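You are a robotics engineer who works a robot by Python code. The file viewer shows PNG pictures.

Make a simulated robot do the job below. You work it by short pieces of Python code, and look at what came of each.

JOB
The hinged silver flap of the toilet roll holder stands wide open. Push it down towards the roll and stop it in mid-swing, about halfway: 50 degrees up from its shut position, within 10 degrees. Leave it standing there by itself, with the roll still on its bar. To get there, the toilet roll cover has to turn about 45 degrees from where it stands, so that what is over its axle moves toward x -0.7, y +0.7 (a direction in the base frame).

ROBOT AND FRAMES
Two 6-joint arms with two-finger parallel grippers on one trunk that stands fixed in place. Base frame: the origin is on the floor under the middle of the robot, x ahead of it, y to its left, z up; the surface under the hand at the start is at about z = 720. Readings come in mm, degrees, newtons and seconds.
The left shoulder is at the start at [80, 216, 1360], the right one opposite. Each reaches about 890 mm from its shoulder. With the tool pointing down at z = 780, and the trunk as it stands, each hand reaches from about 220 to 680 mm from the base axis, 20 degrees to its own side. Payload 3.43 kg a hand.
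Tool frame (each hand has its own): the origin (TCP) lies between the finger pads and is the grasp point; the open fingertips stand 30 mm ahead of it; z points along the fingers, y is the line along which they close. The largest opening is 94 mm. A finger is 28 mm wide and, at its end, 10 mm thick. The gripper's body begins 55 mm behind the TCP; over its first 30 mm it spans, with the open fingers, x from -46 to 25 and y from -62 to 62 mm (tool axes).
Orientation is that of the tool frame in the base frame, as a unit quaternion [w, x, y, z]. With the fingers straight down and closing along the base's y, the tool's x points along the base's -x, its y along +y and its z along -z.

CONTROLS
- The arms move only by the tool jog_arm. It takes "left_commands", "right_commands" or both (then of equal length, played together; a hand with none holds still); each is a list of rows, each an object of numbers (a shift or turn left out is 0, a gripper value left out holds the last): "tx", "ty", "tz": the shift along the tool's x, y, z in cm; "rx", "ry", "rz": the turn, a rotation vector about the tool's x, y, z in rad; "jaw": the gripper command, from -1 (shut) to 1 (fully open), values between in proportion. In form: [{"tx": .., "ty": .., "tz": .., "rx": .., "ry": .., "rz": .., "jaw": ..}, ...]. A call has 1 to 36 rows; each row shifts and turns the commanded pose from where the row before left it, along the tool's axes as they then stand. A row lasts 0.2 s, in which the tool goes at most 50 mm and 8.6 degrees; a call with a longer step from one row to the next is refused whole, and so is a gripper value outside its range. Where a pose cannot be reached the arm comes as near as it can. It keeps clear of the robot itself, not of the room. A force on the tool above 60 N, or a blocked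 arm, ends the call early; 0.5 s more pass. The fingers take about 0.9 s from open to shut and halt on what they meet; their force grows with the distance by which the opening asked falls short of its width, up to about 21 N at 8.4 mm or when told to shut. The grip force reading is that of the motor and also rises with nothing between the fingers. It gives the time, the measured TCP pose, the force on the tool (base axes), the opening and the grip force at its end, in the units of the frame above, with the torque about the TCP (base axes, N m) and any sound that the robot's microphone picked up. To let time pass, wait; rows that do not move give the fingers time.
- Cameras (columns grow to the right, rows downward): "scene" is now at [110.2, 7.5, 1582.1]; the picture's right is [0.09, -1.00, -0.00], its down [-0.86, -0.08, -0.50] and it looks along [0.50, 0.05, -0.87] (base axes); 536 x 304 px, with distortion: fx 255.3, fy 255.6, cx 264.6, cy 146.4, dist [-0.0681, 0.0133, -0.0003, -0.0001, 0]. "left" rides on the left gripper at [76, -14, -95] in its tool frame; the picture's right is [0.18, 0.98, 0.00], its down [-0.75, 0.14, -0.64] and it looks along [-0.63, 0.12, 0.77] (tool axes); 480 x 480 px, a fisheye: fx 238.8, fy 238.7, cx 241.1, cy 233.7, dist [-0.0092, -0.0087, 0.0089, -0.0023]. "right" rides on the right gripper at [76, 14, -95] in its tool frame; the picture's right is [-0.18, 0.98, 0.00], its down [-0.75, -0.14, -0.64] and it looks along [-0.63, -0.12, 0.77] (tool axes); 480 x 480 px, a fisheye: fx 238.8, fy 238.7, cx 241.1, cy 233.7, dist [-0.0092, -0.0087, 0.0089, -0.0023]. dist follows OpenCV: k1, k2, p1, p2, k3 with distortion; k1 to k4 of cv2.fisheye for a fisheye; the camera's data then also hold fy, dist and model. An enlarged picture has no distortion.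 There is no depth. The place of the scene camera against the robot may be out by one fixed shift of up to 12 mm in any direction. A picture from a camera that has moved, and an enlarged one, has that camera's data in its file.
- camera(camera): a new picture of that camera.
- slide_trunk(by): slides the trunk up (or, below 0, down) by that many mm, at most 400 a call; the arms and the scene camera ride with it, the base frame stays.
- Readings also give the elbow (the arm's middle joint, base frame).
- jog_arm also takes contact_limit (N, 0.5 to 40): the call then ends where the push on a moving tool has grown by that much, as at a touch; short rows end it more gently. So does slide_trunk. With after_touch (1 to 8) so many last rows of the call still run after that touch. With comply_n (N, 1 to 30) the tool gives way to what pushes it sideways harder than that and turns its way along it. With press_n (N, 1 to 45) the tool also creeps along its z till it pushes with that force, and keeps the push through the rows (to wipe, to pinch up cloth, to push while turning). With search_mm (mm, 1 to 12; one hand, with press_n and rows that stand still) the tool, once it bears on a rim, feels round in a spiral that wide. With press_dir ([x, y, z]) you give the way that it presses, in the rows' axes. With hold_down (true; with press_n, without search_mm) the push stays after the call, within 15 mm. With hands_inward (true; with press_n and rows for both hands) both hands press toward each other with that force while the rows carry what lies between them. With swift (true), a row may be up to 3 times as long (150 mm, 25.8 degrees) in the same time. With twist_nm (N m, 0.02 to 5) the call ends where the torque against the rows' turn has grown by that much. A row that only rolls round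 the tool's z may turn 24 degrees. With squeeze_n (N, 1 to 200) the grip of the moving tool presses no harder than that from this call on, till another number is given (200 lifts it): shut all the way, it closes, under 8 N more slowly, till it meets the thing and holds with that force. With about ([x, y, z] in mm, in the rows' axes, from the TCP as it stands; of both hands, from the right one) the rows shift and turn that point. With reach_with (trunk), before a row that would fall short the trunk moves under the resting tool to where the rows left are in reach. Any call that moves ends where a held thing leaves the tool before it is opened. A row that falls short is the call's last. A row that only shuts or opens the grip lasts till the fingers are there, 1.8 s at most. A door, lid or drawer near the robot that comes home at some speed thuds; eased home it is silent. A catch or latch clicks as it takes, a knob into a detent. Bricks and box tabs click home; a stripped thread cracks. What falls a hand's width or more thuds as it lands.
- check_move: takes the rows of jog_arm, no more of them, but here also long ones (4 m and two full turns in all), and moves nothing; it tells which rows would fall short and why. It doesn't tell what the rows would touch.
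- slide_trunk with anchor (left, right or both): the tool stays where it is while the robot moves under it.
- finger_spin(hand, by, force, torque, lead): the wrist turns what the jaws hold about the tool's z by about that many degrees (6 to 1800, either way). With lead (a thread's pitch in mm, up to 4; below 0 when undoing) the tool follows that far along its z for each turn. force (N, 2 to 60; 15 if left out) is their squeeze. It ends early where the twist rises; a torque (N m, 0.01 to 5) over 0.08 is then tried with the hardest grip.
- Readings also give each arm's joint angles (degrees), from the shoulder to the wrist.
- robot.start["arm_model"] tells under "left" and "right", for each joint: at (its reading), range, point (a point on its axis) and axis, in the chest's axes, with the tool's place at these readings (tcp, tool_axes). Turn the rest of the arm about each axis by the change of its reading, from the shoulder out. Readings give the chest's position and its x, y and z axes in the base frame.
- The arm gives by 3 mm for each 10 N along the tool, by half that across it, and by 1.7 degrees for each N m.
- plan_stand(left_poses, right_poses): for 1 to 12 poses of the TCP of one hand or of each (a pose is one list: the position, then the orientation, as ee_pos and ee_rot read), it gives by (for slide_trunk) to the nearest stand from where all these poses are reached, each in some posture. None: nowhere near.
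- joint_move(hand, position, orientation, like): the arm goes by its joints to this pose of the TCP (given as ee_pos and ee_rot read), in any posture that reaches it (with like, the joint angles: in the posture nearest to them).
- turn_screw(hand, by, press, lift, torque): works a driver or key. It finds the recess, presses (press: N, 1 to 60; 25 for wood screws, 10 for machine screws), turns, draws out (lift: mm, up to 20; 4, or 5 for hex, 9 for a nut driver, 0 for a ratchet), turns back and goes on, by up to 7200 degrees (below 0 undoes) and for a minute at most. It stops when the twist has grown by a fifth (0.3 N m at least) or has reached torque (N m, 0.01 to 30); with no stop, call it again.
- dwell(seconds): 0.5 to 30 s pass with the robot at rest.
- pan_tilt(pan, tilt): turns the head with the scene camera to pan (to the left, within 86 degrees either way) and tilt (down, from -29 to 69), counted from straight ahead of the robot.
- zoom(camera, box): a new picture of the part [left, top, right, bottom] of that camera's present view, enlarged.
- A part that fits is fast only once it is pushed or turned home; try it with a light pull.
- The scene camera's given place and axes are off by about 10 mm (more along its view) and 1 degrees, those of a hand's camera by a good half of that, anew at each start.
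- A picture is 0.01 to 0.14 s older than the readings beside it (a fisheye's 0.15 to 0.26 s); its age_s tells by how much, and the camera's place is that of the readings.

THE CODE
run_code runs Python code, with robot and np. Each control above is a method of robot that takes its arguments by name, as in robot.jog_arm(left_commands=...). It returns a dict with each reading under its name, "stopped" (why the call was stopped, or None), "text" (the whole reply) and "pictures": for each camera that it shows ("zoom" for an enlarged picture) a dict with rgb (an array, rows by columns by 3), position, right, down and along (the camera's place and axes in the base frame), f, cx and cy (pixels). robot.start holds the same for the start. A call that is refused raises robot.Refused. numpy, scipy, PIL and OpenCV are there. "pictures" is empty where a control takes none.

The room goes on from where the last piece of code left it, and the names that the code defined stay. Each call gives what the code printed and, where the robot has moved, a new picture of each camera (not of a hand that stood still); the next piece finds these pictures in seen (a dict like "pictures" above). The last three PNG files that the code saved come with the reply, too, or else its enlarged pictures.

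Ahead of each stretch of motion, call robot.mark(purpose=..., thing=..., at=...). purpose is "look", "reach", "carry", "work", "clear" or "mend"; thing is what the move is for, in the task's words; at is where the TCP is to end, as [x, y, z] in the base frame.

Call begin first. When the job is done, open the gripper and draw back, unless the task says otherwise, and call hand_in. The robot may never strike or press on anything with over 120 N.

Request:
begin()

```text
The code runs in /workdir/runs/start0.
t: 0.0
left_ee_pos: [497.1, -5.4, 927.6]
left_ee_rot: [-0.001, 0.0, 1.0, 0.0]
left_contact_force: [-0.4, 0.8, -0.4]
left_torque: [0.03, -0.02, -0.01]
left_opening: 93.9
left_grasp_force: 0.0
left_joint angles: [-27.9, 21.3, 0.0, 92.9, 0.0, -114.3, 27.9]
left_elbow: [227.4, 138.0, 1033.6]
right_ee_pos: [416.5, -329.7, 889.8]
right_ee_rot: [0.0, 0.0, 1.0, 0.0]
right_contact_force: [0.0, 0.4, -0.5]
right_torque: [0.01, 0.01, -0.01]
right_opening: 94.1
right_grasp_force: 0.0
right_joint angles: [18.8, 2.1, 0.0, 111.9, 0.0, -113.9, -18.8]
right_elbow: [127.1, -233.4, 996.8]
trunk travel left (down, up): [-691.0, 149.0]
chest position: [0.4, 0.2, 1358.6]
chest axes: [[1.0, 0.0004, -0.0002], [-0.0004, 1.0, 0.0001], [0.0002, -0.0001, 1.0]]
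head pan, tilt: [5.3, 60.0]
at 0 s; pictures: scene, right, left
```

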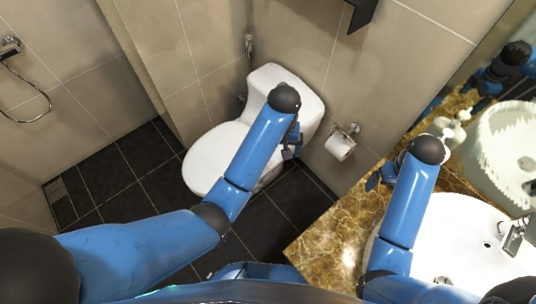

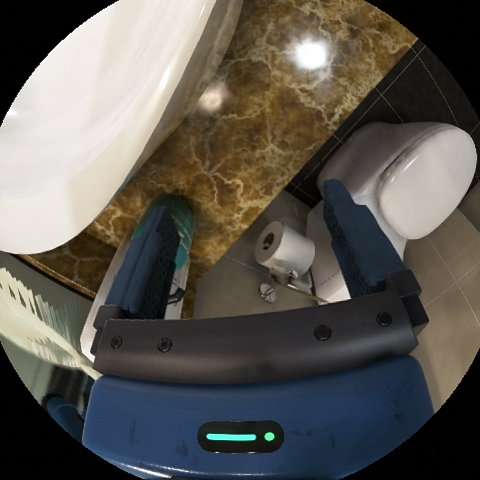

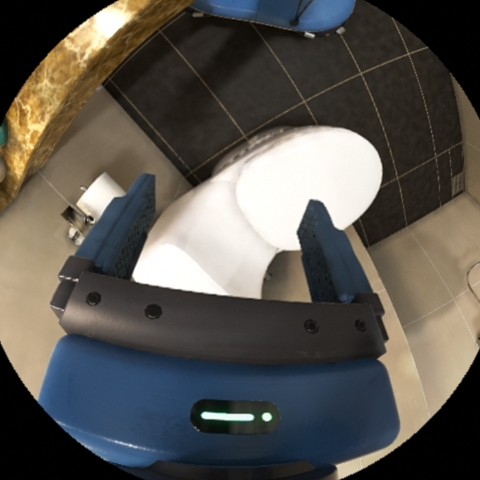

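```python
from PIL import Image
import cv2
print(robot.start.keys())
print(robot.start['arm_model'])
for k,p in robot.start['pictures'].items():
    print(k,{a:b for a,b in p.items() if a!='rgb'})
Z={}
Z['s']=robot.zoom(camera='scene',box=[312,110,372,170])['pictures']['zoom']
Z['r']=robot.zoom(camera='right',box=[240,215,330,305])['pictures']['zoom']
Z['l']=robot.zoom(camera='left',box=[50,165,140,255])['pictures']['zoom']
for k,p in Z.items():
    print(k,p['rgb'].shape,{a:b for a,b in p.items() if a!='rgb'})
```

```text
dict_keys(['stopped', 'text', 't', 'left_ee_pos', 'left_ee_rot', 'left_contact_force', 'left_torque', 'left_opening', 'left_grasp_force', 'left_joint angles', 'left_elbow', 'right_ee_pos', 'right_ee_rot', 'right_contact_force', 'right_torque', 'right_opening', 'right_grasp_force', 'right_joint angles', 'right_elbow', 'trunk travel left (down, up)', 'chest position', 'chest axes', 'head pan, tilt', 'pictures', 'arm_model'])
{'left': {'at': [-27.89, 21.32, 0.0, 92.95, 0.0, -114.26, 27.92], 'range': [[-107.0, 107.0], [-66.0, 124.0], [0.0, 0.0], [2.0, 147.0], [-164.0, 164.0], [-115.0, 115.0], [-172.0, 172.0]], 'point': [[79.7, 215.7, 102.1], [79.7, 215.7, 0.2], [114.7, 197.2, -101.1], [226.7, 137.9, -323.9], [322.0, 87.5, -315.9], [496.0, -4.6, -227.1], [496.0, -4.6, -297.1]], 'axis': [[-0.0002, 0.0001, 1.0], [-0.4678, -0.8838, 0.0], [0.0, 0.0, 0.0], [-0.4678, -0.8838, 0.0], [-0.8056, 0.4265, -0.4112], [-0.4678, -0.8838, -0.0001], [-0.0003, 0.0001, 1.0]], 'slides': [False, False, False, False, False, False, False], 'tcp': [496.1, -4.6, -432.1], 'tool_axes': [[-1.0, -0.0004, -0.0003], [-0.0004, 1.0, -0.0001], [0.0003, -0.0001, -1.0]]}, 'right': {'at': [18.76, 2.06, 0.0, 111.88, 0.0, -113.94, -18.78], 'range': [[-107.0, 107.0], [-66.0, 124.0], [0.0, 0.0], [2.0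, 147.0], [-164.0, 164.0], [-115.0, 115.0], [-172.0, 172.0]], 'point': [[79.7, -215.5, 102.1], [79.7, -215.5, 0.2], [83.5, -216.8, -108.4], [127.2, -231.7, -360.6], [229.3, -266.3, -353.2], [416.2, -329.8, -265.5], [416.2, -329.8, -335.5]], 'axis': [[0.0002, -0.0001, -1.0], [-0.3216, -0.9469, 0.0], [0.0, 0.0, 0.0], [-0.3216, -0.9469, 0.0], [0.8654, -0.2939, 0.406], [-0.3216, -0.9469, 0.0], [0.0001, -0.0001, -1.0]], 'slides': [False, False, False, False, False, False, False], 'tcp': [416.2, -329.8, -470.5], 'tool_axes': [[-1.0, -0.0004, -0.0001], [-0.0004, 1.0, -0.0001], [0.0001, -0.0001, -1.0]]}}
scene {'position': array([ 110.2,    7.5, 1582.1]), 'right': array([ 9.360e-02, -9.956e-01, -1.000e-04]), 'down': array([-0.8621, -0.081 , -0.5001]), 'along': array([ 0.4979,  0.0469, -0.8659]), 'f': 255.3, 'cx': 264.6, 'cy': 146.4, 'fy': 255.6, 'dist': array([-0.0681,  0.0133, -0.0003, -0.0001,  0.    ]), 'model': 'radial', 'age_s': 0.023}
right {'position': array([ 340.3, -316.3,  986. ]), 'right': array([ 0.1825,  0.9832, -0.0023]), 'down': array([ 0.7529, -0.1383,  0.6435]), 'along': array([ 0.6324, -0.1191, -0.7654]), 'f': 238.8, 'cx': 241.1, 'cy': 233.7, 'fy': 238.7, 'dist': array([-0.0092, -0.0087,  0.0089, -0.0023]), 'model': 'fisheye', 'age_s': 0.212}
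left {'position': array([ 420.6,  -19.5, 1022.9]), 'right': array([-1.853e-01,  9.827e-01, -7.000e-04]), 'down': array([0.753 , 0.1424, 0.6424]), 'along': array([ 0.6314,  0.1186, -0.7664]), 'f': 238.8, 'cx': 241.1, 'cy': 233.7, 'fy': 238.7, 'dist': array([-0.0092, -0.0087,  0.0089, -0.0023]), 'model': 'fisheye', 'age_s': 0.156}
s (306, 536, 3) {'position': array([ 110.2,    7.5, 1582.1]), 'right': array([ 9.360e-02, -9.956e-01, -1.000e-04]), 'down': array([-0.8621, -0.081 , -0.5001]), 'along': array([ 0.4979,  0.0469, -0.8659]), 'f': 1289.0, 'cx': -126.8, 'cy': 185.7, 'age_s': 0.023}
r (480, 480, 3) {'position': array([ 340.3, -316.3,  986. ]), 'right': array([ 0.1825,  0.9832, -0.0023]), 'down': array([ 0.7529, -0.1383,  0.6435]), 'along': array([ 0.6324, -0.1191, -0.7654]), 'f': 1172.0, 'cx': 5.6, 'cy': 98.0, 'age_s': 0.212}
l (480, 480, 3) {'position': array([ 420.6,  -19.5, 1022.9]), 'right': array([-1.853e-01,  9.827e-01, -7.000e-04]), 'down': array([0.753 , 0.1424, 0.6424]), 'along': array([ 0.6314,  0.1186, -0.7664]), 'f': 755.2, 'cx': 821.6, 'cy': 343.5, 'age_s': 0.156}
at 0 s; pictures: 002_zoom.png, 003_zoom.png, 004_zoom.png
```

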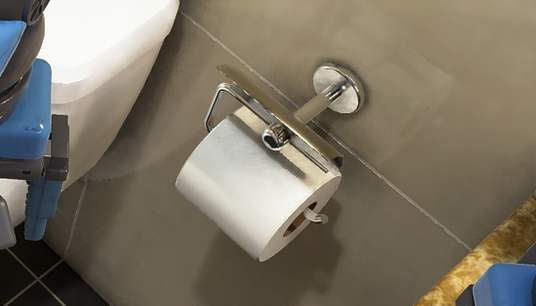

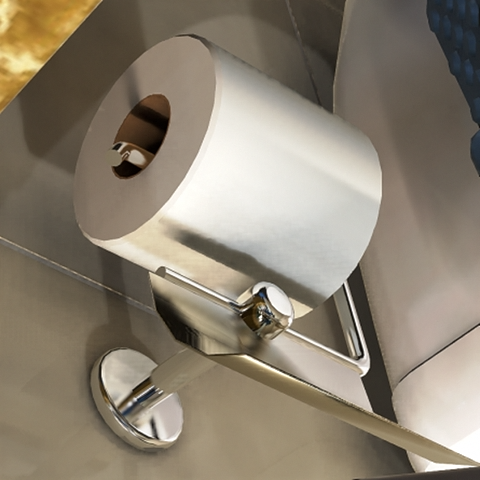

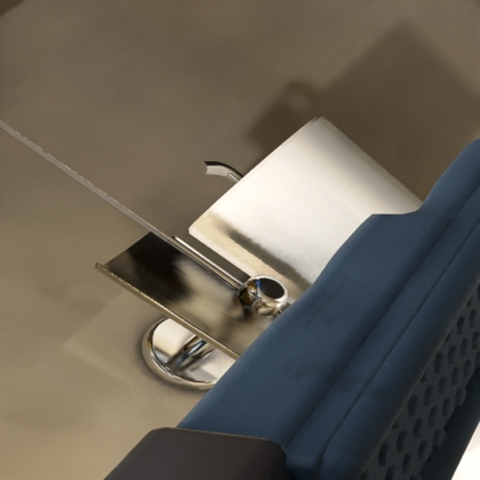

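```python
Z['s2']=robot.zoom(camera='scene',box=[325,115,367,150])['pictures']['zoom']
Z['r2']=robot.zoom(camera='right',box=[255,250,340,335])['pictures']['zoom']
Z['l2']=robot.zoom(camera='left',box=[52,190,112,250])['pictures']['zoom']
for k in ['s2','r2','l2']:
    p=Z[k]
    print(k,p['rgb'].shape,{a:b for a,b in p.items() if a!='rgb'})
    im=Image.fromarray(p['rgb']); im.resize((im.width*2,im.height*2),Image.LANCZOS).save(k+'.png')
```

```text
s2 (306, 536, 3) {'position': array([ 110.2,    7.5, 1582.1]), 'right': array([ 9.360e-02, -9.956e-01, -1.000e-04]), 'down': array([-0.8621, -0.081 , -0.5001]), 'along': array([ 0.4979,  0.0469, -0.8659]), 'f': 2210.6, 'cx': -443.3, 'cy': 274.2, 'age_s': 0.023}
r2 (480, 480, 3) {'position': array([ 340.3, -316.3,  986. ]), 'right': array([ 0.1825,  0.9832, -0.0023]), 'down': array([ 0.7529, -0.1383,  0.6435]), 'along': array([ 0.6324, -0.1191, -0.7654]), 'f': 1153.3, 'cx': -66.8, 'cy': -79.2, 'age_s': 0.212}
l2 (480, 480, 3) {'position': array([ 420.6,  -19.5, 1022.9]), 'right': array([-1.853e-01,  9.827e-01, -7.000e-04]), 'down': array([0.753 , 0.1424, 0.6424]), 'along': array([ 0.6314,  0.1186, -0.7664]), 'f': 1093.8, 'cx': 1139.9, 'cy': 323.3, 'age_s': 0.156}
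at 0 s; pictures: s2.png, r2.png, l2.png
```

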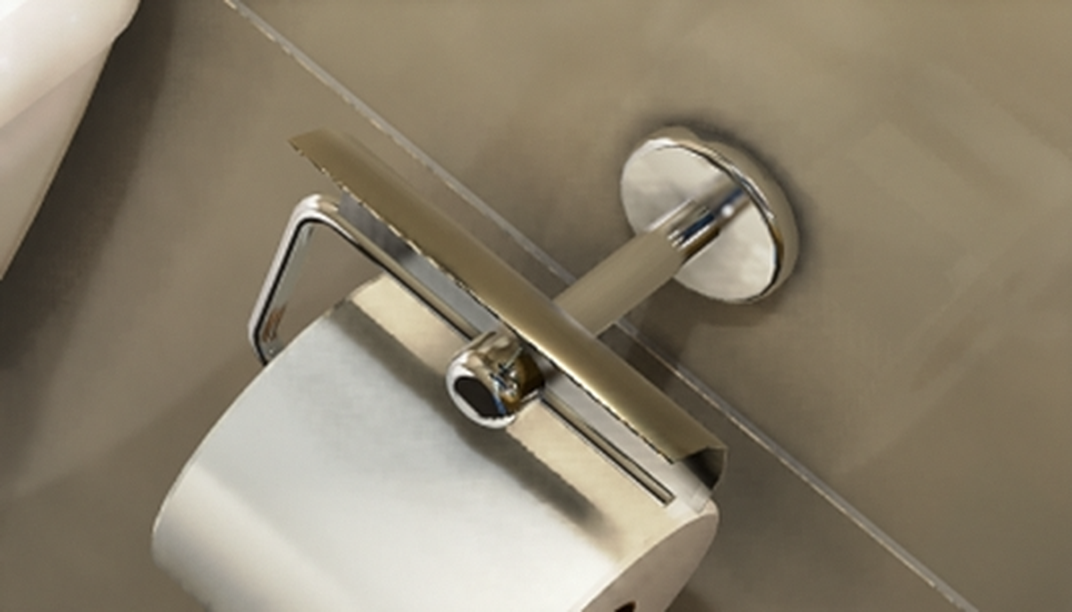

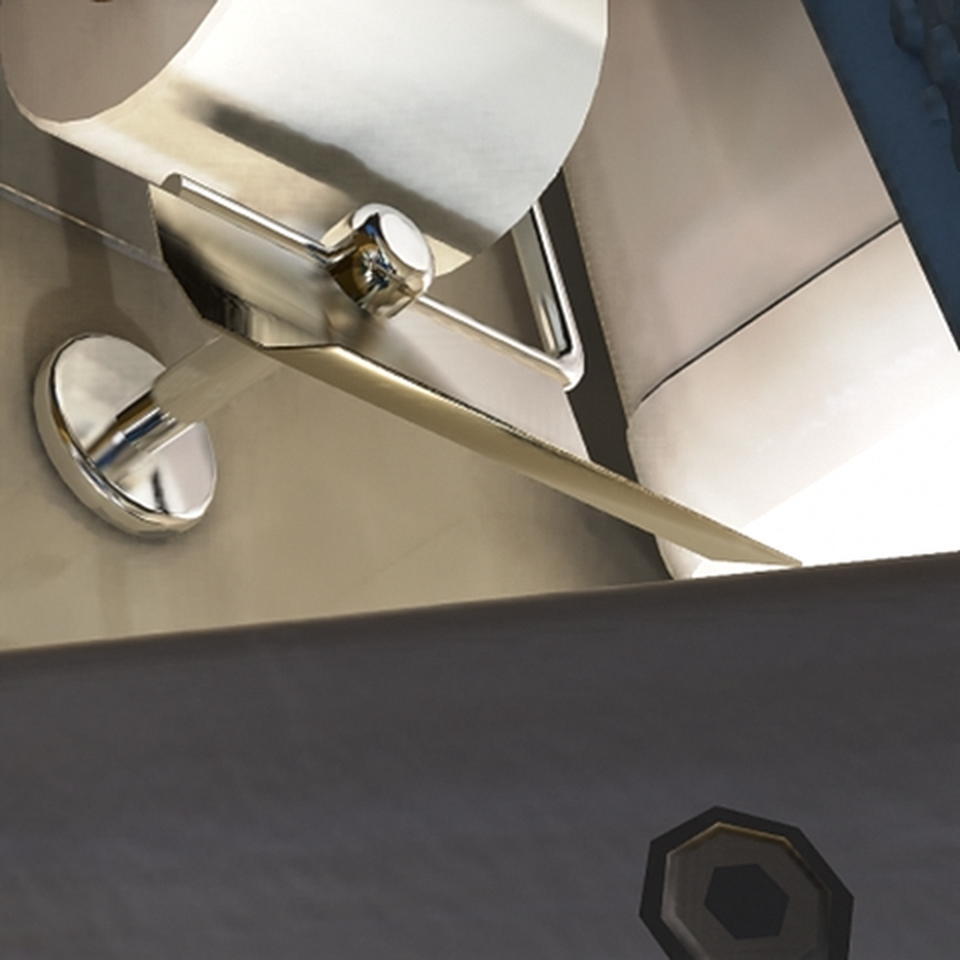

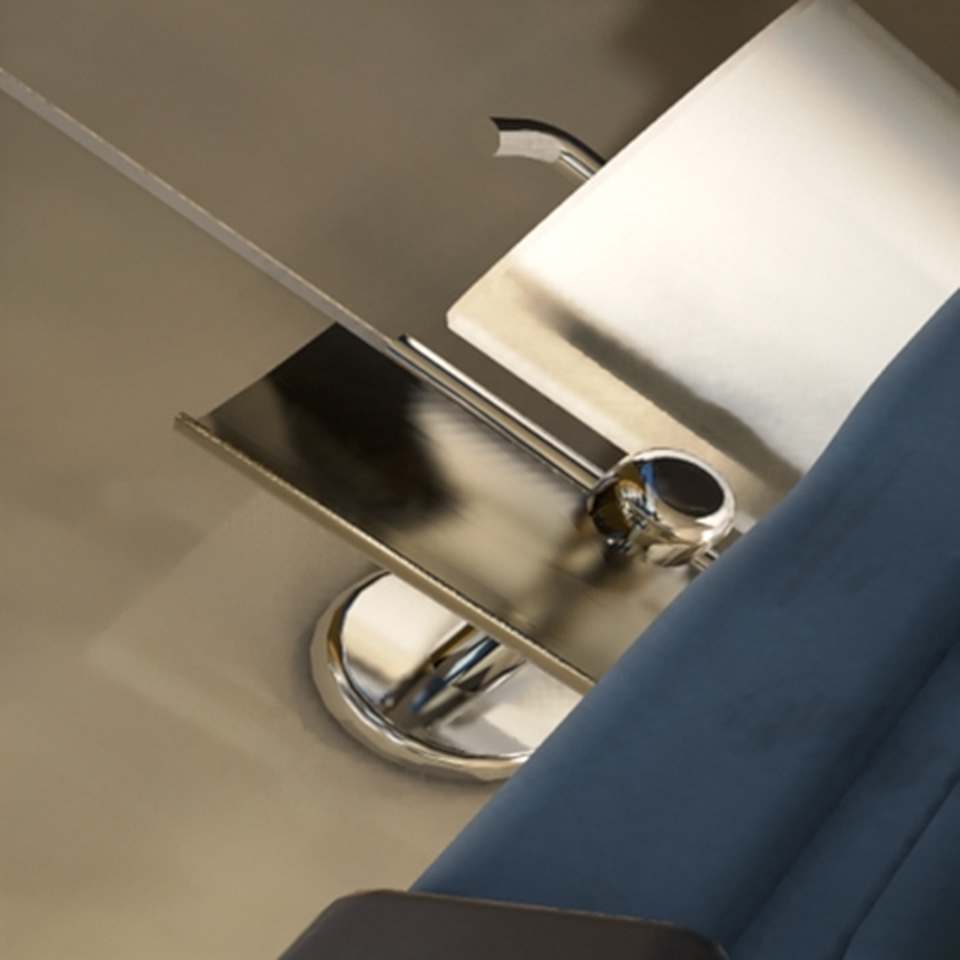

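```python
def ray(p,uv,s=2):
    u=(uv[0]+0.5)/s-0.5; v=(uv[1]+0.5)/s-0.5
    d=p['along']+p['right']*(u-p['cx'])/p['f']+p['down']*(v-p['cy'])/p['f']
    return p['position'],d/np.linalg.norm(d)
def tri(obs):
    A=np.zeros((3,3));b=np.zeros(3);R=[]
    for k,uv in obs.items():
        o,d=ray(Z[k],uv);M=np.eye(3)-np.outer(d,d);A+=M;b+=M@o;R.append((o,M))
    X=np.linalg.solve(A,b)
    return X,[round(float(np.linalg.norm(M@(X-o))),1) for o,M in R]
def proj(p,X,s=2):
    d=np.asarray(X)-p['position'];z=d@p['along']
    return np.array([(p['cx']+p['f']*(d@p['right'])/z+.5)*s-.5,(p['cy']+p['f']*(d@p['down'])/z+.5)*s-.5])
F={'tipR':{'s2':(672,462),'r2':(335,346),'l2':(178,418)},
'tipL':{'s2':(290,141),'r2':(802,565)},
'rodR':{'s2':(670,499),'r2':(172,184),'l2':(398,343)},
'baseR':{'s2':(700,512),'r2':(149,182),'l2':(337,322)},
'knob':{'s2':(476,396),'r2':(402,236),'l2':(688,486)},
'rodL':{'s2':(312,205),'r2':(572,375)},
'postwall':{'s2':(728,200),'r2':(105,455),'l2':(405,710)},
'k1':{'s2':(722,447),'r2':(262,347)},
}
P={}
for n,o in F.items():
    P[n],e=tri(o);print(n,P[n].round(1),e)
    if len(o)==3:
        print('    hands only',tri({k:o[k] for k in('r2','l2')}))
```

```text
tipR [ 653.2 -292.9  748.6] [9.2, 5.0, 6.0]
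    hands only (array([ 661.57477797, -297.27934671,  746.49539162]), [1.2, 1.2])
tipL [ 730.5 -212.8  746.3] [7.0, 7.0]
rodR [ 687.6 -316.1  679.8] [9.8, 5.1, 6.5]
    hands only (array([ 697.16729427, -321.05745578,  676.25533945]), [1.3, 1.3])
baseR [ 680.9 -320.7  684.9] [9.3, 4.7, 6.4]
    hands only (array([ 689.8576616 , -325.43287421,  681.64339278]), [1.5, 1.5])
knob [ 711.7 -272.1  680.1] [9.7, 5.0, 6.4]
    hands only (array([ 720.78773463, -276.35873939,  677.21176658]), [1.6, 1.6])
rodL [ 764.8 -236.6  674.9] [7.9, 7.9]
postwall [ 772.2 -337.6  685.5] [10.9, 6.4, 10.1]
    hands only (array([ 787.14456768, -345.68073052,  679.4040169 ]), [4.6, 4.6])
k1 [ 656.2 -305.1  743.2] [5.3, 5.3]
at 0 s; pictures: none, as the robot has not moved
```

```python
Z['s3']=robot.zoom(camera='scene',box=[300,70,510,200])['pictures']['zoom']
Z['s4']=robot.zoom(camera='scene',box=[290,0,440,90])['pictures']['zoom']
Z['r3']=robot.zoom(camera='right',box=[60,170,250,360])['pictures']['zoom']
for k in ['s3','s4','r3']:
    p=Z[k]
    im=Image.fromarray(p['rgb']); im.resize((im.width*2,im.height*2),Image.LANCZOS).save(k+'.png')
```

```text
at 0 s; pictures: s3.png, s4.png, r3.png
```

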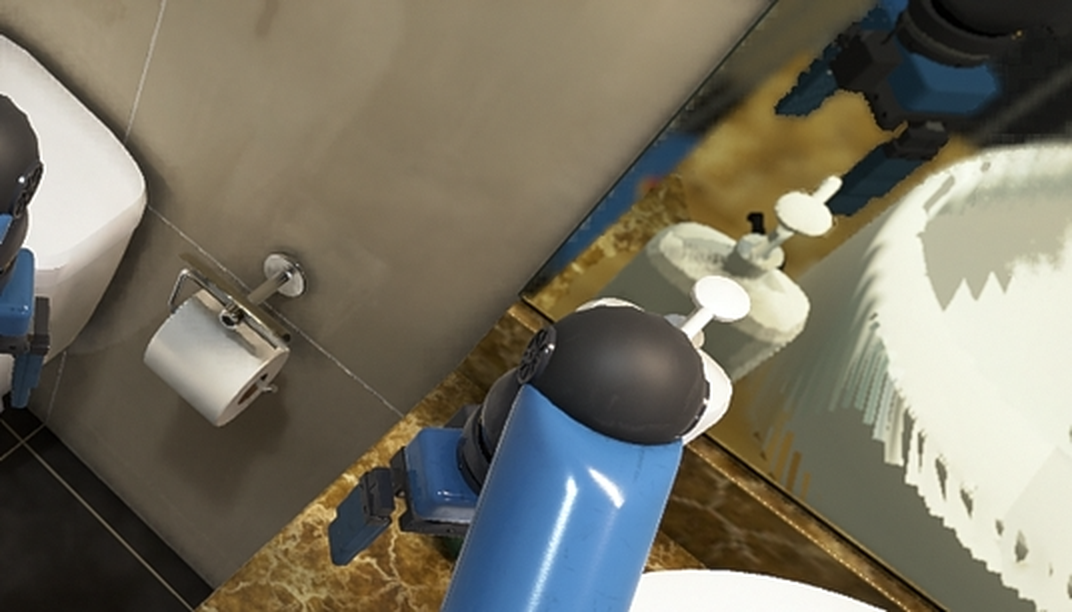

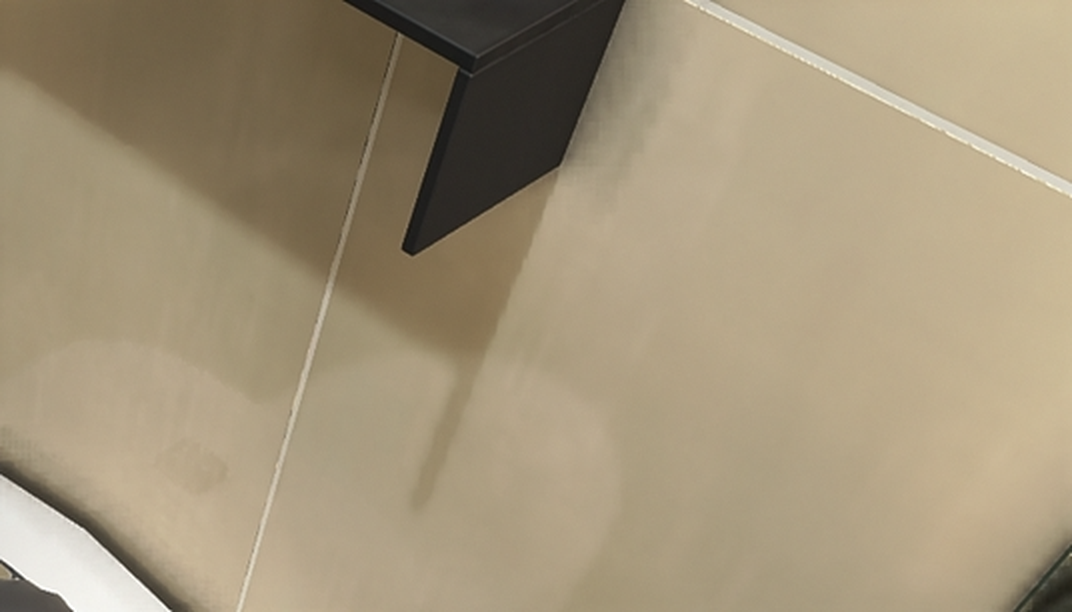

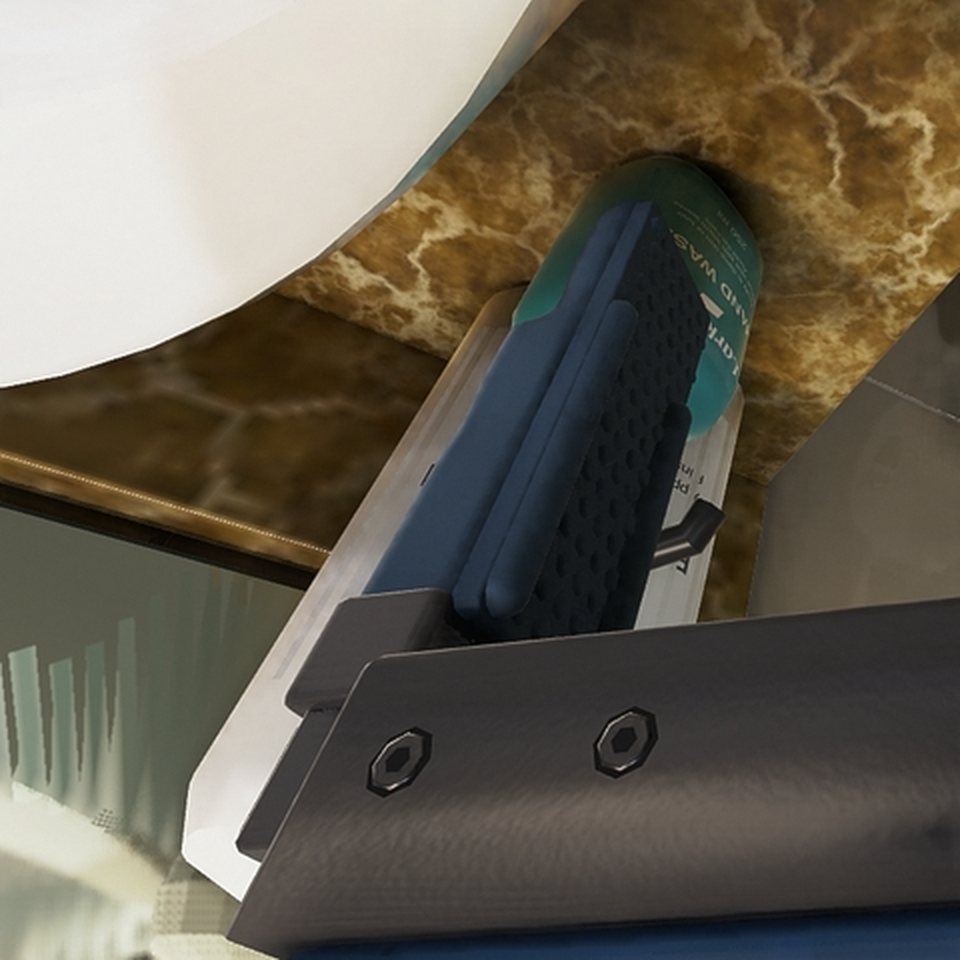

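```python
from scipy.optimize import least_squares
from scipy.spatial.transform import Rotation as Rot
def corr(p,c):
    R=Rot.from_rotvec(np.radians(c[3:])).as_matrix()
    q=dict(p);q['position']=p['position']+c[:3]
    for k in('right','down','along'):q[k]=R@p[k]
    return q
names=['tipR','tipL','rodR','baseR','knob','rodL','k1','postwall']
sig={'tipR':2,'tipL':2,'rodR':3,'baseR':4,'knob':3,'rodL':8,'k1':4,'postwall':15}
def unpack(x):
    return {'s':x[0:6],'r':x[6:12],'l':x[12:18]},{n:x[18+3*i:21+3*i] for i,n in enumerate(names)}
def res(x):
    C,Q=unpack(x);r=[]
    for n in names:
        for k,uv in F[n].items():
            r+=list((proj(corr(Z[k],C[k[0]]),Q[n])-uv)/sig[n])
    r+=list(C['s']/[9,9,9,.7,.7,.7])+list(C['r']/[3.5,3.5,3.5,.4,.4,.4])+list(C['l']/[3.5,3.5,3.5,.4,.4,.4])
    r+=[(Q['tipR'][2]-Q['tipL'][2])/.3]
    return np.array(r)
x0=np.concatenate([np.zeros(18)]+[P[n] for n in names])
sol=least_squares(res,x0);C,Q=unpack(sol.x);print(sol.cost,{k:v.round(2) for k,v in C.items()})
a=Q['tipL']-Q['tipR'];print(np.linalg.norm(a),np.degrees(np.arctan2(a[1],a[0])));a[2]=0;a/=np.linalg.norm(a);n=np.array([-a[1],a[0],0]);up=np.array([0,0,1.])
O=Q['rodR']+a*((Q['knob']-Q['rodR'])@a)
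loc=lambda X:np.array([(X-O)@a,(X-O)@n,X[2]-O[2]])
print('O',O)
for k in names:print(k,Q[k].round(1),loc(Q[k]).round(1))
def onplane(k,uv,N,X0):
    o,d=ray(corr(Z[k],C[k[0]]),uv);return o+d*((X0-o)@N)/(d@N)
print('profile')
for uv in [(149,182),(163,258),(203,316),(262,347),(335,346)]:
    print(loc(onplane('r2',uv,a,Q['tipR'])).round(1))
W=O-n*100
for nm,k,uv in [('shelf bottom at wall','s4',(560,166)),('counter edge at wall','s3',(470,355)),('splash top','s3',(515,305))]:
    X=onplane(k,uv,n,W);print(nm,X.round(),loc(X).round())
for nm,k,uv in [('counter edge','s3',(215,590)),('counter edge','s3',(405,415)),('edge','r3',(950,285)),('edge','r3',(770,480)),('teal','r3',(670,230))]:
    X=onplane(k,uv,up,np.array([0,0,720]));print(nm,X.round(),loc(X).round())
X=onplane('s3',(722,298),n,O-n*55);print('pump',X.round(),loc(X).round())
print('right hand',loc(np.array(robot.start['right_ee_pos'])),'left',loc(np.array(robot.start['left_ee_pos'])))
```

```text
5.04280820575143 {'s': array([ 3.68, -1.28,  1.37, -0.19, -0.56, -0.23]), 'r': array([-0.07, -0.18,  0.  , -0.11, -0.05,  0.04]), 'l': array([-0.49,  0.38, -0.21,  0.09,  0.2 ,  0.03])}
114.47666123315247 45.21908741969544
O [ 731.50514225 -286.63410995  674.64316569]
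tipR [ 661.5 -297.3  745.3] [-56.9  42.2  70.6]
tipL [ 742.1 -216.   745.3] [57.6 42.2 70.7]
rodR [ 697.2 -321.2  674.6] [-48.7   0.    0. ]
baseR [ 690.2 -325.8  680. ] [-56.9   1.8   5.3]
knob [ 721.2 -276.4  675.5] [-0.  14.5  0.9]
rodL [ 778.  -240.5  672.3] [65.5 -0.5 -2.4]
k1 [ 669.6 -309.8  738.7] [-60.1  27.6  64. ]
postwall [ 785.1 -344.4  679.2] [ -3.2 -78.8   4.6]
profile
[-56.9   1.9   5.4]
[-56.9   3.3  25.5]
[-56.9  12.   45. ]
[-56.9  25.4  60.4]
[-56.9  42.   70.7]
shelf bottom at wall [ 891. -268. 1100.] [ 126. -100.  425.]
counter edge at wall [ 681. -480.  712.] [-173. -100.   37.]
splash top [ 680. -480.  794.] [-173. -100.  120.]
counter edge [ 436. -236.  720.] [-172.  246.   45.]
counter edge [ 609. -409.  720.] [-173.    1.   45.]
edge [ 553. -347.  720.] [-168.   85.   45.]
edge [ 662. -457.  720.] [-170.  -71.   45.]
teal [ 506. -449.  720.] [-274.   45.   45.]
pump [ 580. -517.  959.] [-270.  -55.  284.]
right hand [-252.45732762  193.25684532  215.15683431] left [ 34.50703739 364.48272892 252.95683431]
at 0 s; pictures: none, as the robot has not moved
```

```python
def W_(l): return O+l[0]*a+l[1]*n+l[2]*up
def toolR(lean):
    t=np.radians(lean);z=-np.cos(t)*up-np.sin(t)*n;x=-a;y=np.cross(z,x);return np.column_stack([x,y,z])
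def quat(R):
    q=Rot.from_matrix(R).as_quat();return [float(q[3]),*map(float,q[:3])]
def Rq(q): return Rot.from_quat([q[1],q[2],q[3],q[0]]).as_matrix()
EDGE=np.array([0,10,30.])
def tcp_for(r,el,R): return W_([0,r*np.cos(np.radians(el)),r*np.sin(np.radians(el))])-R@EDGE
for lean in (10,20,25):
    R=toolR(lean)
    ps=[W_([0,10,100])-R@EDGE]+[tcp_for(66,e,R) for e in (80,67,45,22)]
    print(lean,[p.round() for p in ps],[round(np.linalg.norm(p-R[:,2]*205-[80,-216,1359])) for p in ps])
    print(robot.plan_stand(right_poses=[list(map(float,p))+quat(R) for p in ps])['text'])
sp=robot.start['pictures']['scene']
def sray(uv):
    K=np.array([[sp['f'],0,sp['cx']],[0,sp['fy'],sp['cy']],[0,0,1]]);x,y=cv2.undistortPoints(np.array([[uv]],float),K,sp['dist'])[0,0]
    q=corr(sp,C['s']);return q['position'],q['along']+x*q['right']+y*q['down']
for nm,uv,z in[('counter corner',(283,251),720),('sink rim',(366,245),850)]:
    o,d=sray(uv);print(nm,o+d*(z-o[2])/d[2])
```

```text
10 [array([ 728., -283.,  806.]), array([ 727., -282.,  771.]), array([ 716., -272.,  767.]), array([ 702., -257.,  753.]), array([ 691., -247.,  731.])] [716, 733, 726, 721, 725]
by: -300.0
20 [array([ 724., -279.,  806.]), array([ 723., -278.,  771.]), array([ 713., -268.,  767.]), array([ 698., -253.,  753.]), array([ 687., -243.,  731.])] [695, 713, 707, 703, 708]
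by: -300.0
25 [array([ 722., -277.,  806.]), array([ 721., -276.,  771.]), array([ 711., -266.,  767.]), array([ 696., -251.,  753.]), array([ 686., -241.,  731.])] [687, 705, 699, 696, 702]
by: -400.0
counter corner [241.12964992 -44.92510917 720.        ]
sink rim [ 255.74948883 -265.91144646  850.        ]
at 0 s; pictures: scene
```

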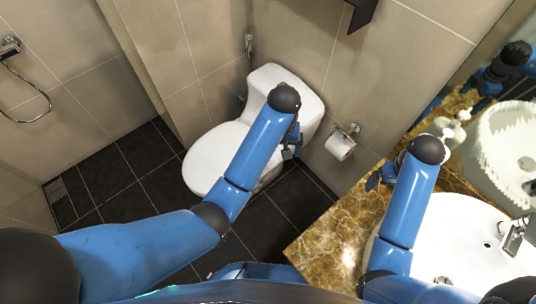

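```python
M=robot.start['arm_model']['right'];chest=np.array(robot.start['chest position'])
def fk(q,dz=0):
    R=np.eye(3);t=np.zeros(3);pts=[]
    for i in range(7):
        p=np.array(M['point'][i]);ax=np.array(M['axis'][i]);pts.append(R@p+t+chest+[0,0,dz])
        Ri=Rot.from_rotvec(ax*np.radians(q[i]-M['at'][i])).as_matrix()
        t=R@(p-Ri@p)+t;R=R@Ri
    return R@np.array(M['tcp'])+t+chest+[0,0,dz],R@np.array(M['tool_axes']).T,pts
idx=[0,1,3,4,5,6];lo=np.array([M['range'][i][0] for i in idx]);hi=np.array([M['range'][i][1] for i in idx])
def ik(p,R,dz=0,q0=None):
    def full(x):q=np.zeros(7);q[idx]=x;return q
    def f(x):
        pp,RR,_=fk(full(x),dz);return np.r_[pp-p,300*Rot.from_matrix(RR@R.T).as_rotvec()]
    s=least_squares(f,np.array(M['at'] if q0 is None else q0)[idx],bounds=(lo,hi));return full(s.x),np.linalg.norm(s.fun)
def toolR2(lean,side):
    return Rot.from_rotvec(-n*np.radians(side)).as_matrix()@toolR(lean)
for lean,side in [(20,0),(25,0),(20,15),(25,25),(25,35),(30,40)]:
    R=toolR2(lean,side)
    for dz in (0,-80,-120,-160):
        out=[]
        for e in (80,45,20):
            q,err=ik(tcp_for(66,e,R),R,dz);out.append((round(q[3]),round(q[5]),round(err,1)))
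        print(lean,side,dz,R[:,2].round(2),out,fk(q,dz)[2][3].round())
```

```text
20 0 0 [ 0.24 -0.24 -0.94] [(12, -47, np.float64(26.0)), (12, -46, np.float64(16.9)), (12, -44, np.float64(22.6))] [ 365. -205. 1132.]
20 0 -80 [ 0.24 -0.24 -0.94] [(34, -66, np.float64(0.0)), (44, -69, np.float64(0.0)), (42, -66, np.float64(0.0))] [ 332. -205. 1016.]
20 0 -120 [ 0.24 -0.24 -0.94] [(47, -76, np.float64(0.0)), (54, -78, np.float64(0.0)), (53, -75, np.float64(0.0))] [ 321. -206.  966.]
20 0 -160 [ 0.24 -0.24 -0.94] [(55, -83, np.float64(0.0)), (62, -85, np.float64(0.0)), (61, -83, np.float64(0.0))] [ 318. -206.  923.]
25 0 0 [ 0.3  -0.3  -0.91] [(12, -44, np.float64(19.4)), (12, -44, np.float64(11.1)), (12, -42, np.float64(17.5))] [ 361. -198. 1127.]
25 0 -80 [ 0.3  -0.3  -0.91] [(41, -66, np.float64(0.0)), (48, -68, np.float64(0.0)), (46, -65, np.float64(0.0))] [ 317. -200. 1002.]
25 0 -120 [ 0.3  -0.3  -0.91] [(52, -74, np.float64(0.0)), (58, -76, np.float64(0.0)), (57, -73, np.float64(0.0))] [ 307. -200.  954.]
25 0 -160 [ 0.3  -0.3  -0.91] [(59, -81, np.float64(0.0)), (65, -83, np.float64(0.0)), (65, -80, np.float64(0.0))] [ 304. -201.  912.]
20 15 0 [ 0.41 -0.07 -0.91] [(12, -36, np.float64(1.4)), (31, -43, np.float64(0.0)), (22, -36, np.float64(0.0))] [ 337. -225. 1101.]
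20 15 -80 [ 0.41 -0.07 -0.91] [(53, -63, np.float64(0.0)), (59, -64, np.float64(0.0)), (57, -61, np.float64(0.0))] [ 283. -223.  976.]
20 15 -120 [ 0.41 -0.07 -0.91] [(62, -71, np.float64(0.0)), (67, -72, np.float64(0.0)), (66, -69, np.float64(0.0))] [ 277. -223.  933.]
20 15 -160 [ 0.41 -0.07 -0.91] [(68, -78, np.float64(0.0)), (74, -79, np.float64(0.0)), (73, -76, np.float64(0.0))] [ 277. -223.  893.]
25 25 0 [ 0.57 -0.03 -0.82] [(37, -36, np.float64(0.0)), (43, -36, np.float64(0.0)), (37, -31, np.float64(0.0))] [ 285. -228. 1058.]
25 25 -80 [ 0.57 -0.03 -0.82] [(62, -55, np.float64(0.0)), (67, -55, np.float64(0.0)), (65, -51, np.float64(0.0))] [ 245. -225.  954.]
25 25 -120 [ 0.57 -0.03 -0.82] [(70, -62, np.float64(0.0)), (75, -62, np.float64(0.0)), (73, -59, np.float64(0.0))] [ 240. -225.  912.]
25 25 -160 [ 0.57 -0.03 -0.82] [(76, -69, np.float64(0.0)), (81, -69, np.float64(0.0)), (80, -66, np.float64(0.0))] [ 240. -225.  872.]
25 35 0 [ 0.67  0.07 -0.74] [(39, -30, np.float64(0.0)), (44, -29, np.float64(0.0)), (38, -24, np.float64(0.0))] [ 268. -237. 1048.]
25 35 -80 [ 0.67  0.07 -0.74] [(64, -48, np.float64(0.0)), (68, -47, np.float64(0.0)), (66, -43, np.float64(0.0))] [ 226. -232.  945.]
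25 35 -120 [ 0.67  0.07 -0.74] [(72, -56, np.float64(0.0)), (77, -54, np.float64(0.0)), (75, -51, np.float64(0.0))] [ 219. -231.  903.]
25 35 -160 [ 0.67  0.07 -0.74] [(79, -62, np.float64(0.0)), (83, -61, np.float64(0.0)), (82, -58, np.float64(0.0))] [ 218. -231.  862.]
30 40 0 [ 0.75  0.04 -0.66] [(41, -22, np.float64(0.0)), (45, -21, np.float64(0.0)), (39, -15, np.float64(0.0))] [ 255. -234. 1040.]
30 40 -80 [ 0.75  0.04 -0.66] [(66, -40, np.float64(0.0)), (70, -39, np.float64(0.0)), (67, -35, np.float64(0.0))] [ 208. -229.  938.]
30 40 -120 [ 0.75  0.04 -0.66] [(74, -48, np.float64(0.0)), (78, -46, np.float64(0.0)), (76, -42, np.float64(0.0))] [ 200. -228.  895.]
30 40 -160 [ 0.75  0.04 -0.66] [(81, -55, np.float64(0.0)), (85, -53, np.float64(0.0)), (84, -49, np.float64(0.0))] [ 198. -228.  854.]
at 0 s; pictures: none, as the robot has not moved
```

```python
def rows_from(p0,R0,poses,jaws=None):
    rows=[];p,R=np.array(p0,float),R0
    for i,(p1,R1) in enumerate(poses):
        d=R.T@(p1-p)/10;w=Rot.from_matrix(R.T@R1).as_rotvec()
        r=dict(tx=d[0],ty=d[1],tz=d[2],rx=w[0],ry=w[1],rz=w[2]);r={k:float(v) for k,v in r.items()}
        if jaws is not None:r['jaw']=float(jaws[i])
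        rows.append(r);p,R=p1,R1
    return rows
RT=toolR(20)
p0=np.array(robot.start['right_ee_pos']);R0=Rq(robot.start['right_ee_rot'])
p1=W_([0,2,182])-RT@EDGE
pc=W_([-70,150,215])
w=Rot.from_matrix(RT@R0.T).as_rotvec();N=13;poses=[]
for i in range(1,N+1):
    u=i/N;s=3*u*u-2*u**3
    poses.append(((1-s)**2*p0+2*s*(1-s)*pc+s*s*p1,Rot.from_rotvec(w*s).as_matrix()@R0))
rows=rows_from(p0,R0,poses,[-1]*N)
print([round(10*np.hypot(np.hypot(r['tx'],r['ty']),r['tz'])) for r in rows])
ck=robot.check_move(right_commands=rows);print(ck['text'])
```

```text
[6, 17, 26, 31, 35, 36, 36, 35, 32, 28, 23, 15, 5]
every row is in reach
at 0 s; pictures: scene
```

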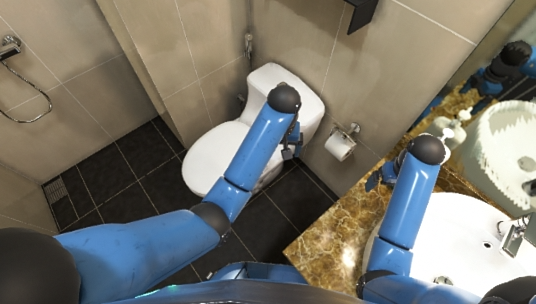

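```python
robot.mark(purpose='reach',thing='silver flap of the toilet roll holder',at=[float(v) for v in p1])
r=robot.jog_arm(right_commands=rows);print(r['text']);print(p1,quat(RT))
```

```text
t: 3.1
left_ee_pos: [497.4, -5.4, 927.2]
left_ee_rot: [-0.001, 0.0, 1.0, 0.0]
left_contact_force: [-0.1, -0.5, 0.5]
left_torque: [0.0, 0.0, -0.01]
left_opening: 93.9
left_grasp_force: 0.0
left_joint angles: [-27.9, 21.3, 0.0, 92.9, 0.0, -114.2, 27.9]
left_elbow: [227.4, 138.0, 1033.6]
right_ee_pos: [729.5, -284.6, 886.4]
right_ee_rot: [0.068, -0.378, 0.909, -0.16]
right_contact_force: [-0.2, 0.7, 1.3]
right_torque: [-0.01, 0.03, -0.04]
right_opening: 0.1
right_grasp_force: 16.2
right_joint angles: [2.0, 45.4, 0.0, 41.9, -13.9, -72.9, -44.6]
right_elbow: [363.8, -224.9, 1131.8]
right joints allow a turn about the tool's z of: [210.0, -120.0]
trunk travel left (down, up): [-691.0, 149.0]
chest position: [0.4, 0.2, 1358.6]
chest axes: [[1.0, 0.0, -0.0003], [0.0, 1.0, 0.0001], [0.0003, -0.0001, 1.0]]
head pan, tilt: [5.3, 60.0]
[ 729.47248797 -284.61694144  888.25414575] [0.06675888487018228, -0.3786084500622165, 0.9091215275937757, -0.16030265405767788]
at 3 s; pictures: scene, right
```

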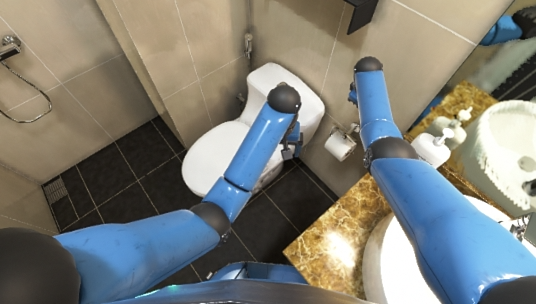

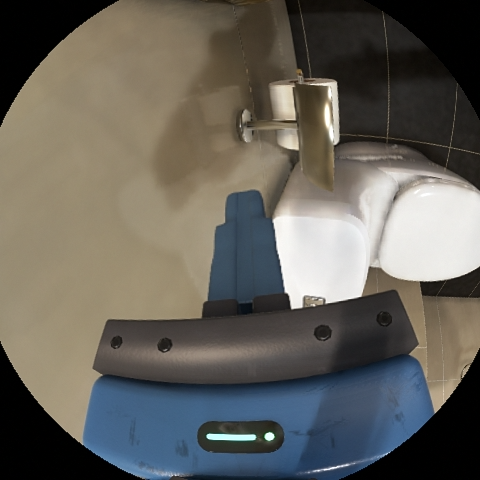

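```python
Z['r4']=robot.zoom(camera='right',box=[228,65,363,200])['pictures']['zoom']
prof=np.array([(1.9,5.4),(3.3,25.5),(12,45),(25.4,60.4),(42.1,70.7)])
def overlay(k,th=0,h=(0,0),draw=True):
    p=corr(Z[k],C[k[0]]);im=np.array(Image.fromarray(p['rgb']).resize((p['rgb'].shape[1]*2,p['rgb'].shape[0]*2),Image.LANCZOS))
    c,s=np.cos(np.radians(th)),np.sin(np.radians(th))
    for aa in(-57,57.5):
        for q in prof:
            d=q-h;uv=proj(p,W_([aa,h[0]+c*d[0]+s*d[1],h[1]-s*d[0]+c*d[1]]))
            print(aa,q,uv.round())
            if draw:cv2.circle(im,tuple(int(round(v)) for v in uv),2,(255,0,0),-1)
    Image.fromarray(im).save(k+'.png')
overlay('r4')
```

```text
-57 [1.9 5.4] [410. 218.]
-57 [ 3.3 25.5] [400. 229.]
-57 [12. 45.] [433. 233.]
-57 [25.4 60.4] [506. 228.]
-57 [42.1 70.7] [618. 213.]
57.5 [1.9 5.4] [420. 765.]
57.5 [ 3.3 25.5] [413. 800.]
57.5 [12. 45.] [438. 838.]
57.5 [25.4 60.4] [490. 871.]
57.5 [42.1 70.7] [567. 896.]
at 3 s; pictures: r4.png
```

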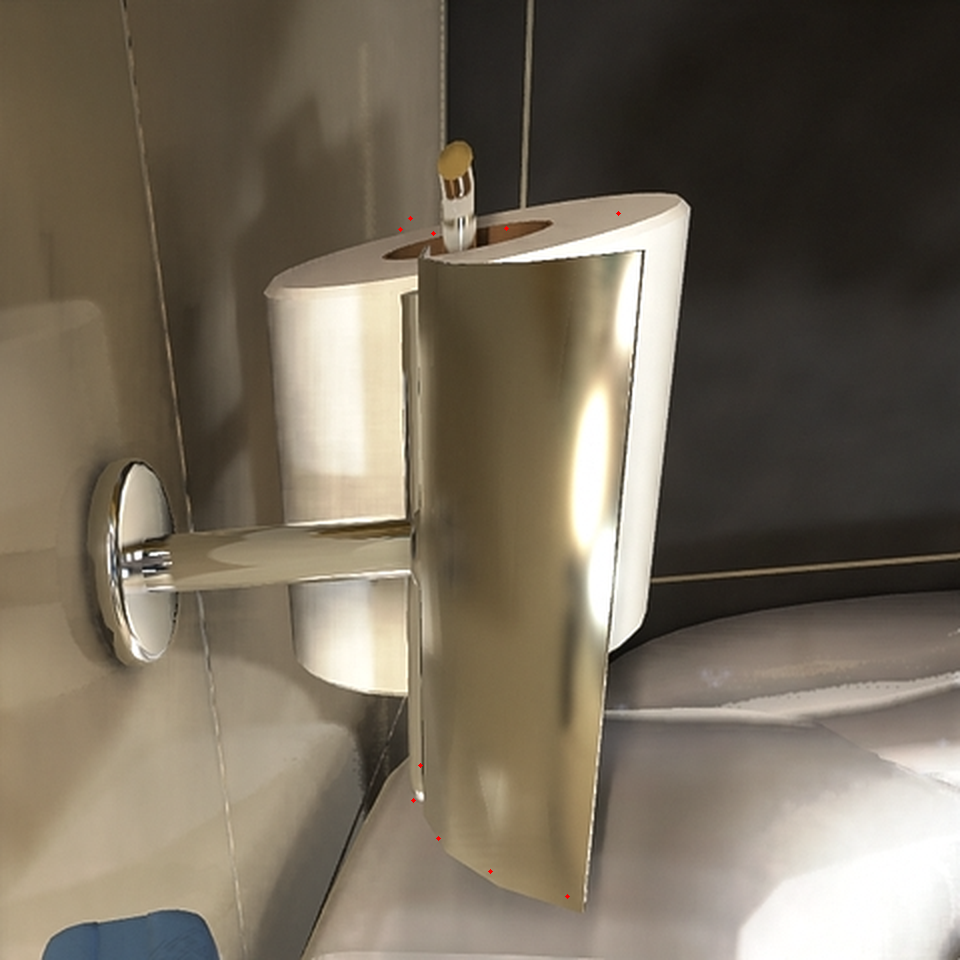

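```python
robot.mark(purpose='reach',thing='silver flap of the toilet roll holder',at=[729.5,-284.6,786.4])
r=robot.slide_trunk(by=-100);print(r['text'])
```

```text
t: 4.9
left_ee_pos: [496.0, -5.4, 829.1]
left_ee_rot: [0.0, 0.0, 1.0, 0.0]
left_contact_force: [0.4, 0.7, -0.6]
left_torque: [-0.02, -0.05, 0.01]
left_opening: 93.9
left_grasp_force: 0.1
left_joint angles: [-27.9, 21.4, 0.0, 93.0, 0.0, -114.3, 27.9]
left_elbow: [228.9, 138.8, 934.9]
right_ee_pos: [729.9, -285.1, 788.3]
right_ee_rot: [0.068, -0.378, 0.909, -0.16]
right_contact_force: [1.0, -0.4, 0.8]
right_torque: [0.01, 0.0, -0.01]
right_opening: 0.1
right_grasp_force: 16.4
right_joint angles: [2.0, 45.4, 0.0, 42.0, -13.9, -73.0, -44.6]
right_elbow: [364.2, -226.1, 1034.1]
trunk travel left (down, up): [-591.0, 249.0]
chest position: [-0.3, -1.9, 1259.6]
chest axes: [[1.0, 0.0, 0.0001], [0.0, 1.0, 0.0], [-0.0001, 0.0, 1.0]]
head pan, tilt: [5.3, 60.0]
at 5 s; pictures: scene, right, left
```

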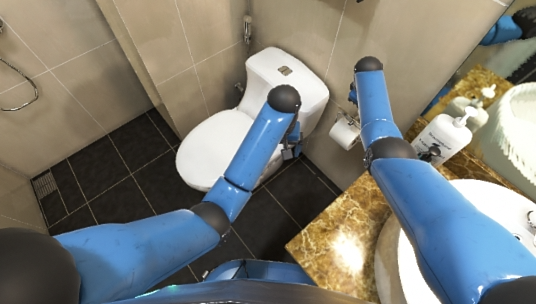

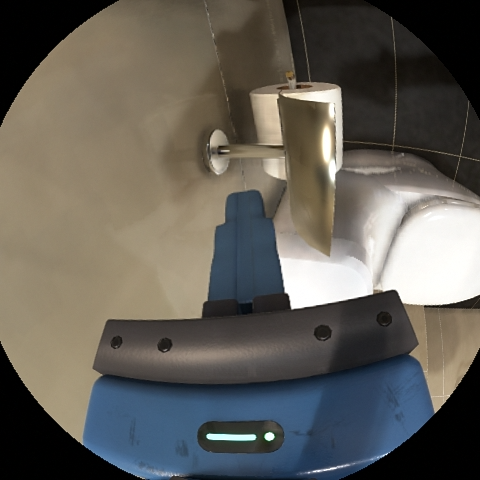

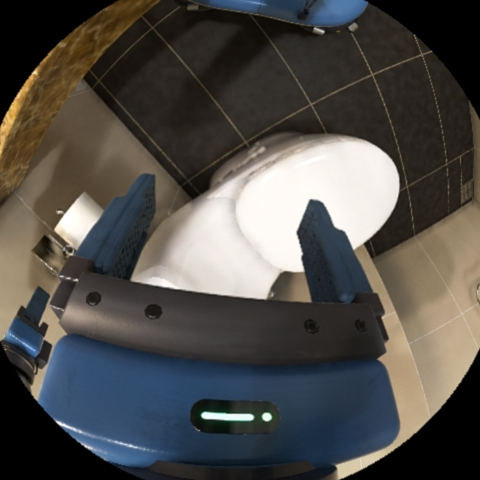

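```python
st5=r
Z['r5']=robot.zoom(camera='right',box=[180,75,370,265])['pictures']['zoom']
Z['l5']=robot.zoom(camera='left',box=[15,210,110,305])['pictures']['zoom']
Z['s5']=robot.zoom(camera='scene',box=[322,95,372,140])['pictures']['zoom']
for k in('r5','l5','s5'):print(k);overlay(k,draw=False)
```

```text
r5
-57 [1.9 5.4] [439. 178.]
-57 [ 3.3 25.5] [420. 198.]
-57 [12. 45.] [447. 212.]
-57 [25.4 60.4] [525. 218.]
-57 [42.1 70.7] [664. 212.]
57.5 [1.9 5.4] [475. 717.]
57.5 [ 3.3 25.5] [464. 765.]
57.5 [12. 45.] [485. 820.]
57.5 [25.4 60.4] [537. 874.]
57.5 [42.1 70.7] [619. 921.]
l5
-57 [1.9 5.4] [433. 320.]
-57 [ 3.3 25.5] [374. 365.]
-57 [12. 45.] [322. 402.]
-57 [25.4 60.4] [285. 424.]
-57 [42.1 70.7] [270. 428.]
57.5 [1.9 5.4] [809. 525.]
57.5 [ 3.3 25.5] [777. 572.]
57.5 [12. 45.] [755. 613.]
57.5 [25.4 60.4] [747. 642.]
57.5 [42.1 70.7] [755. 654.]
s5
-57 [1.9 5.4] [755. 489.]
-57 [ 3.3 25.5] [777. 451.]
-57 [12. 45.] [781. 427.]
-57 [25.4 60.4] [769. 420.]
-57 [42.1 70.7] [743. 431.]
57.5 [1.9 5.4] [448. 243.]
57.5 [ 3.3 25.5] [463. 203.]
57.5 [12. 45.] [461. 175.]
57.5 [25.4 60.4] [444. 164.]
57.5 [42.1 70.7] [414. 170.]
at 5 s; pictures: r5.png, l5.png, s5.png
```

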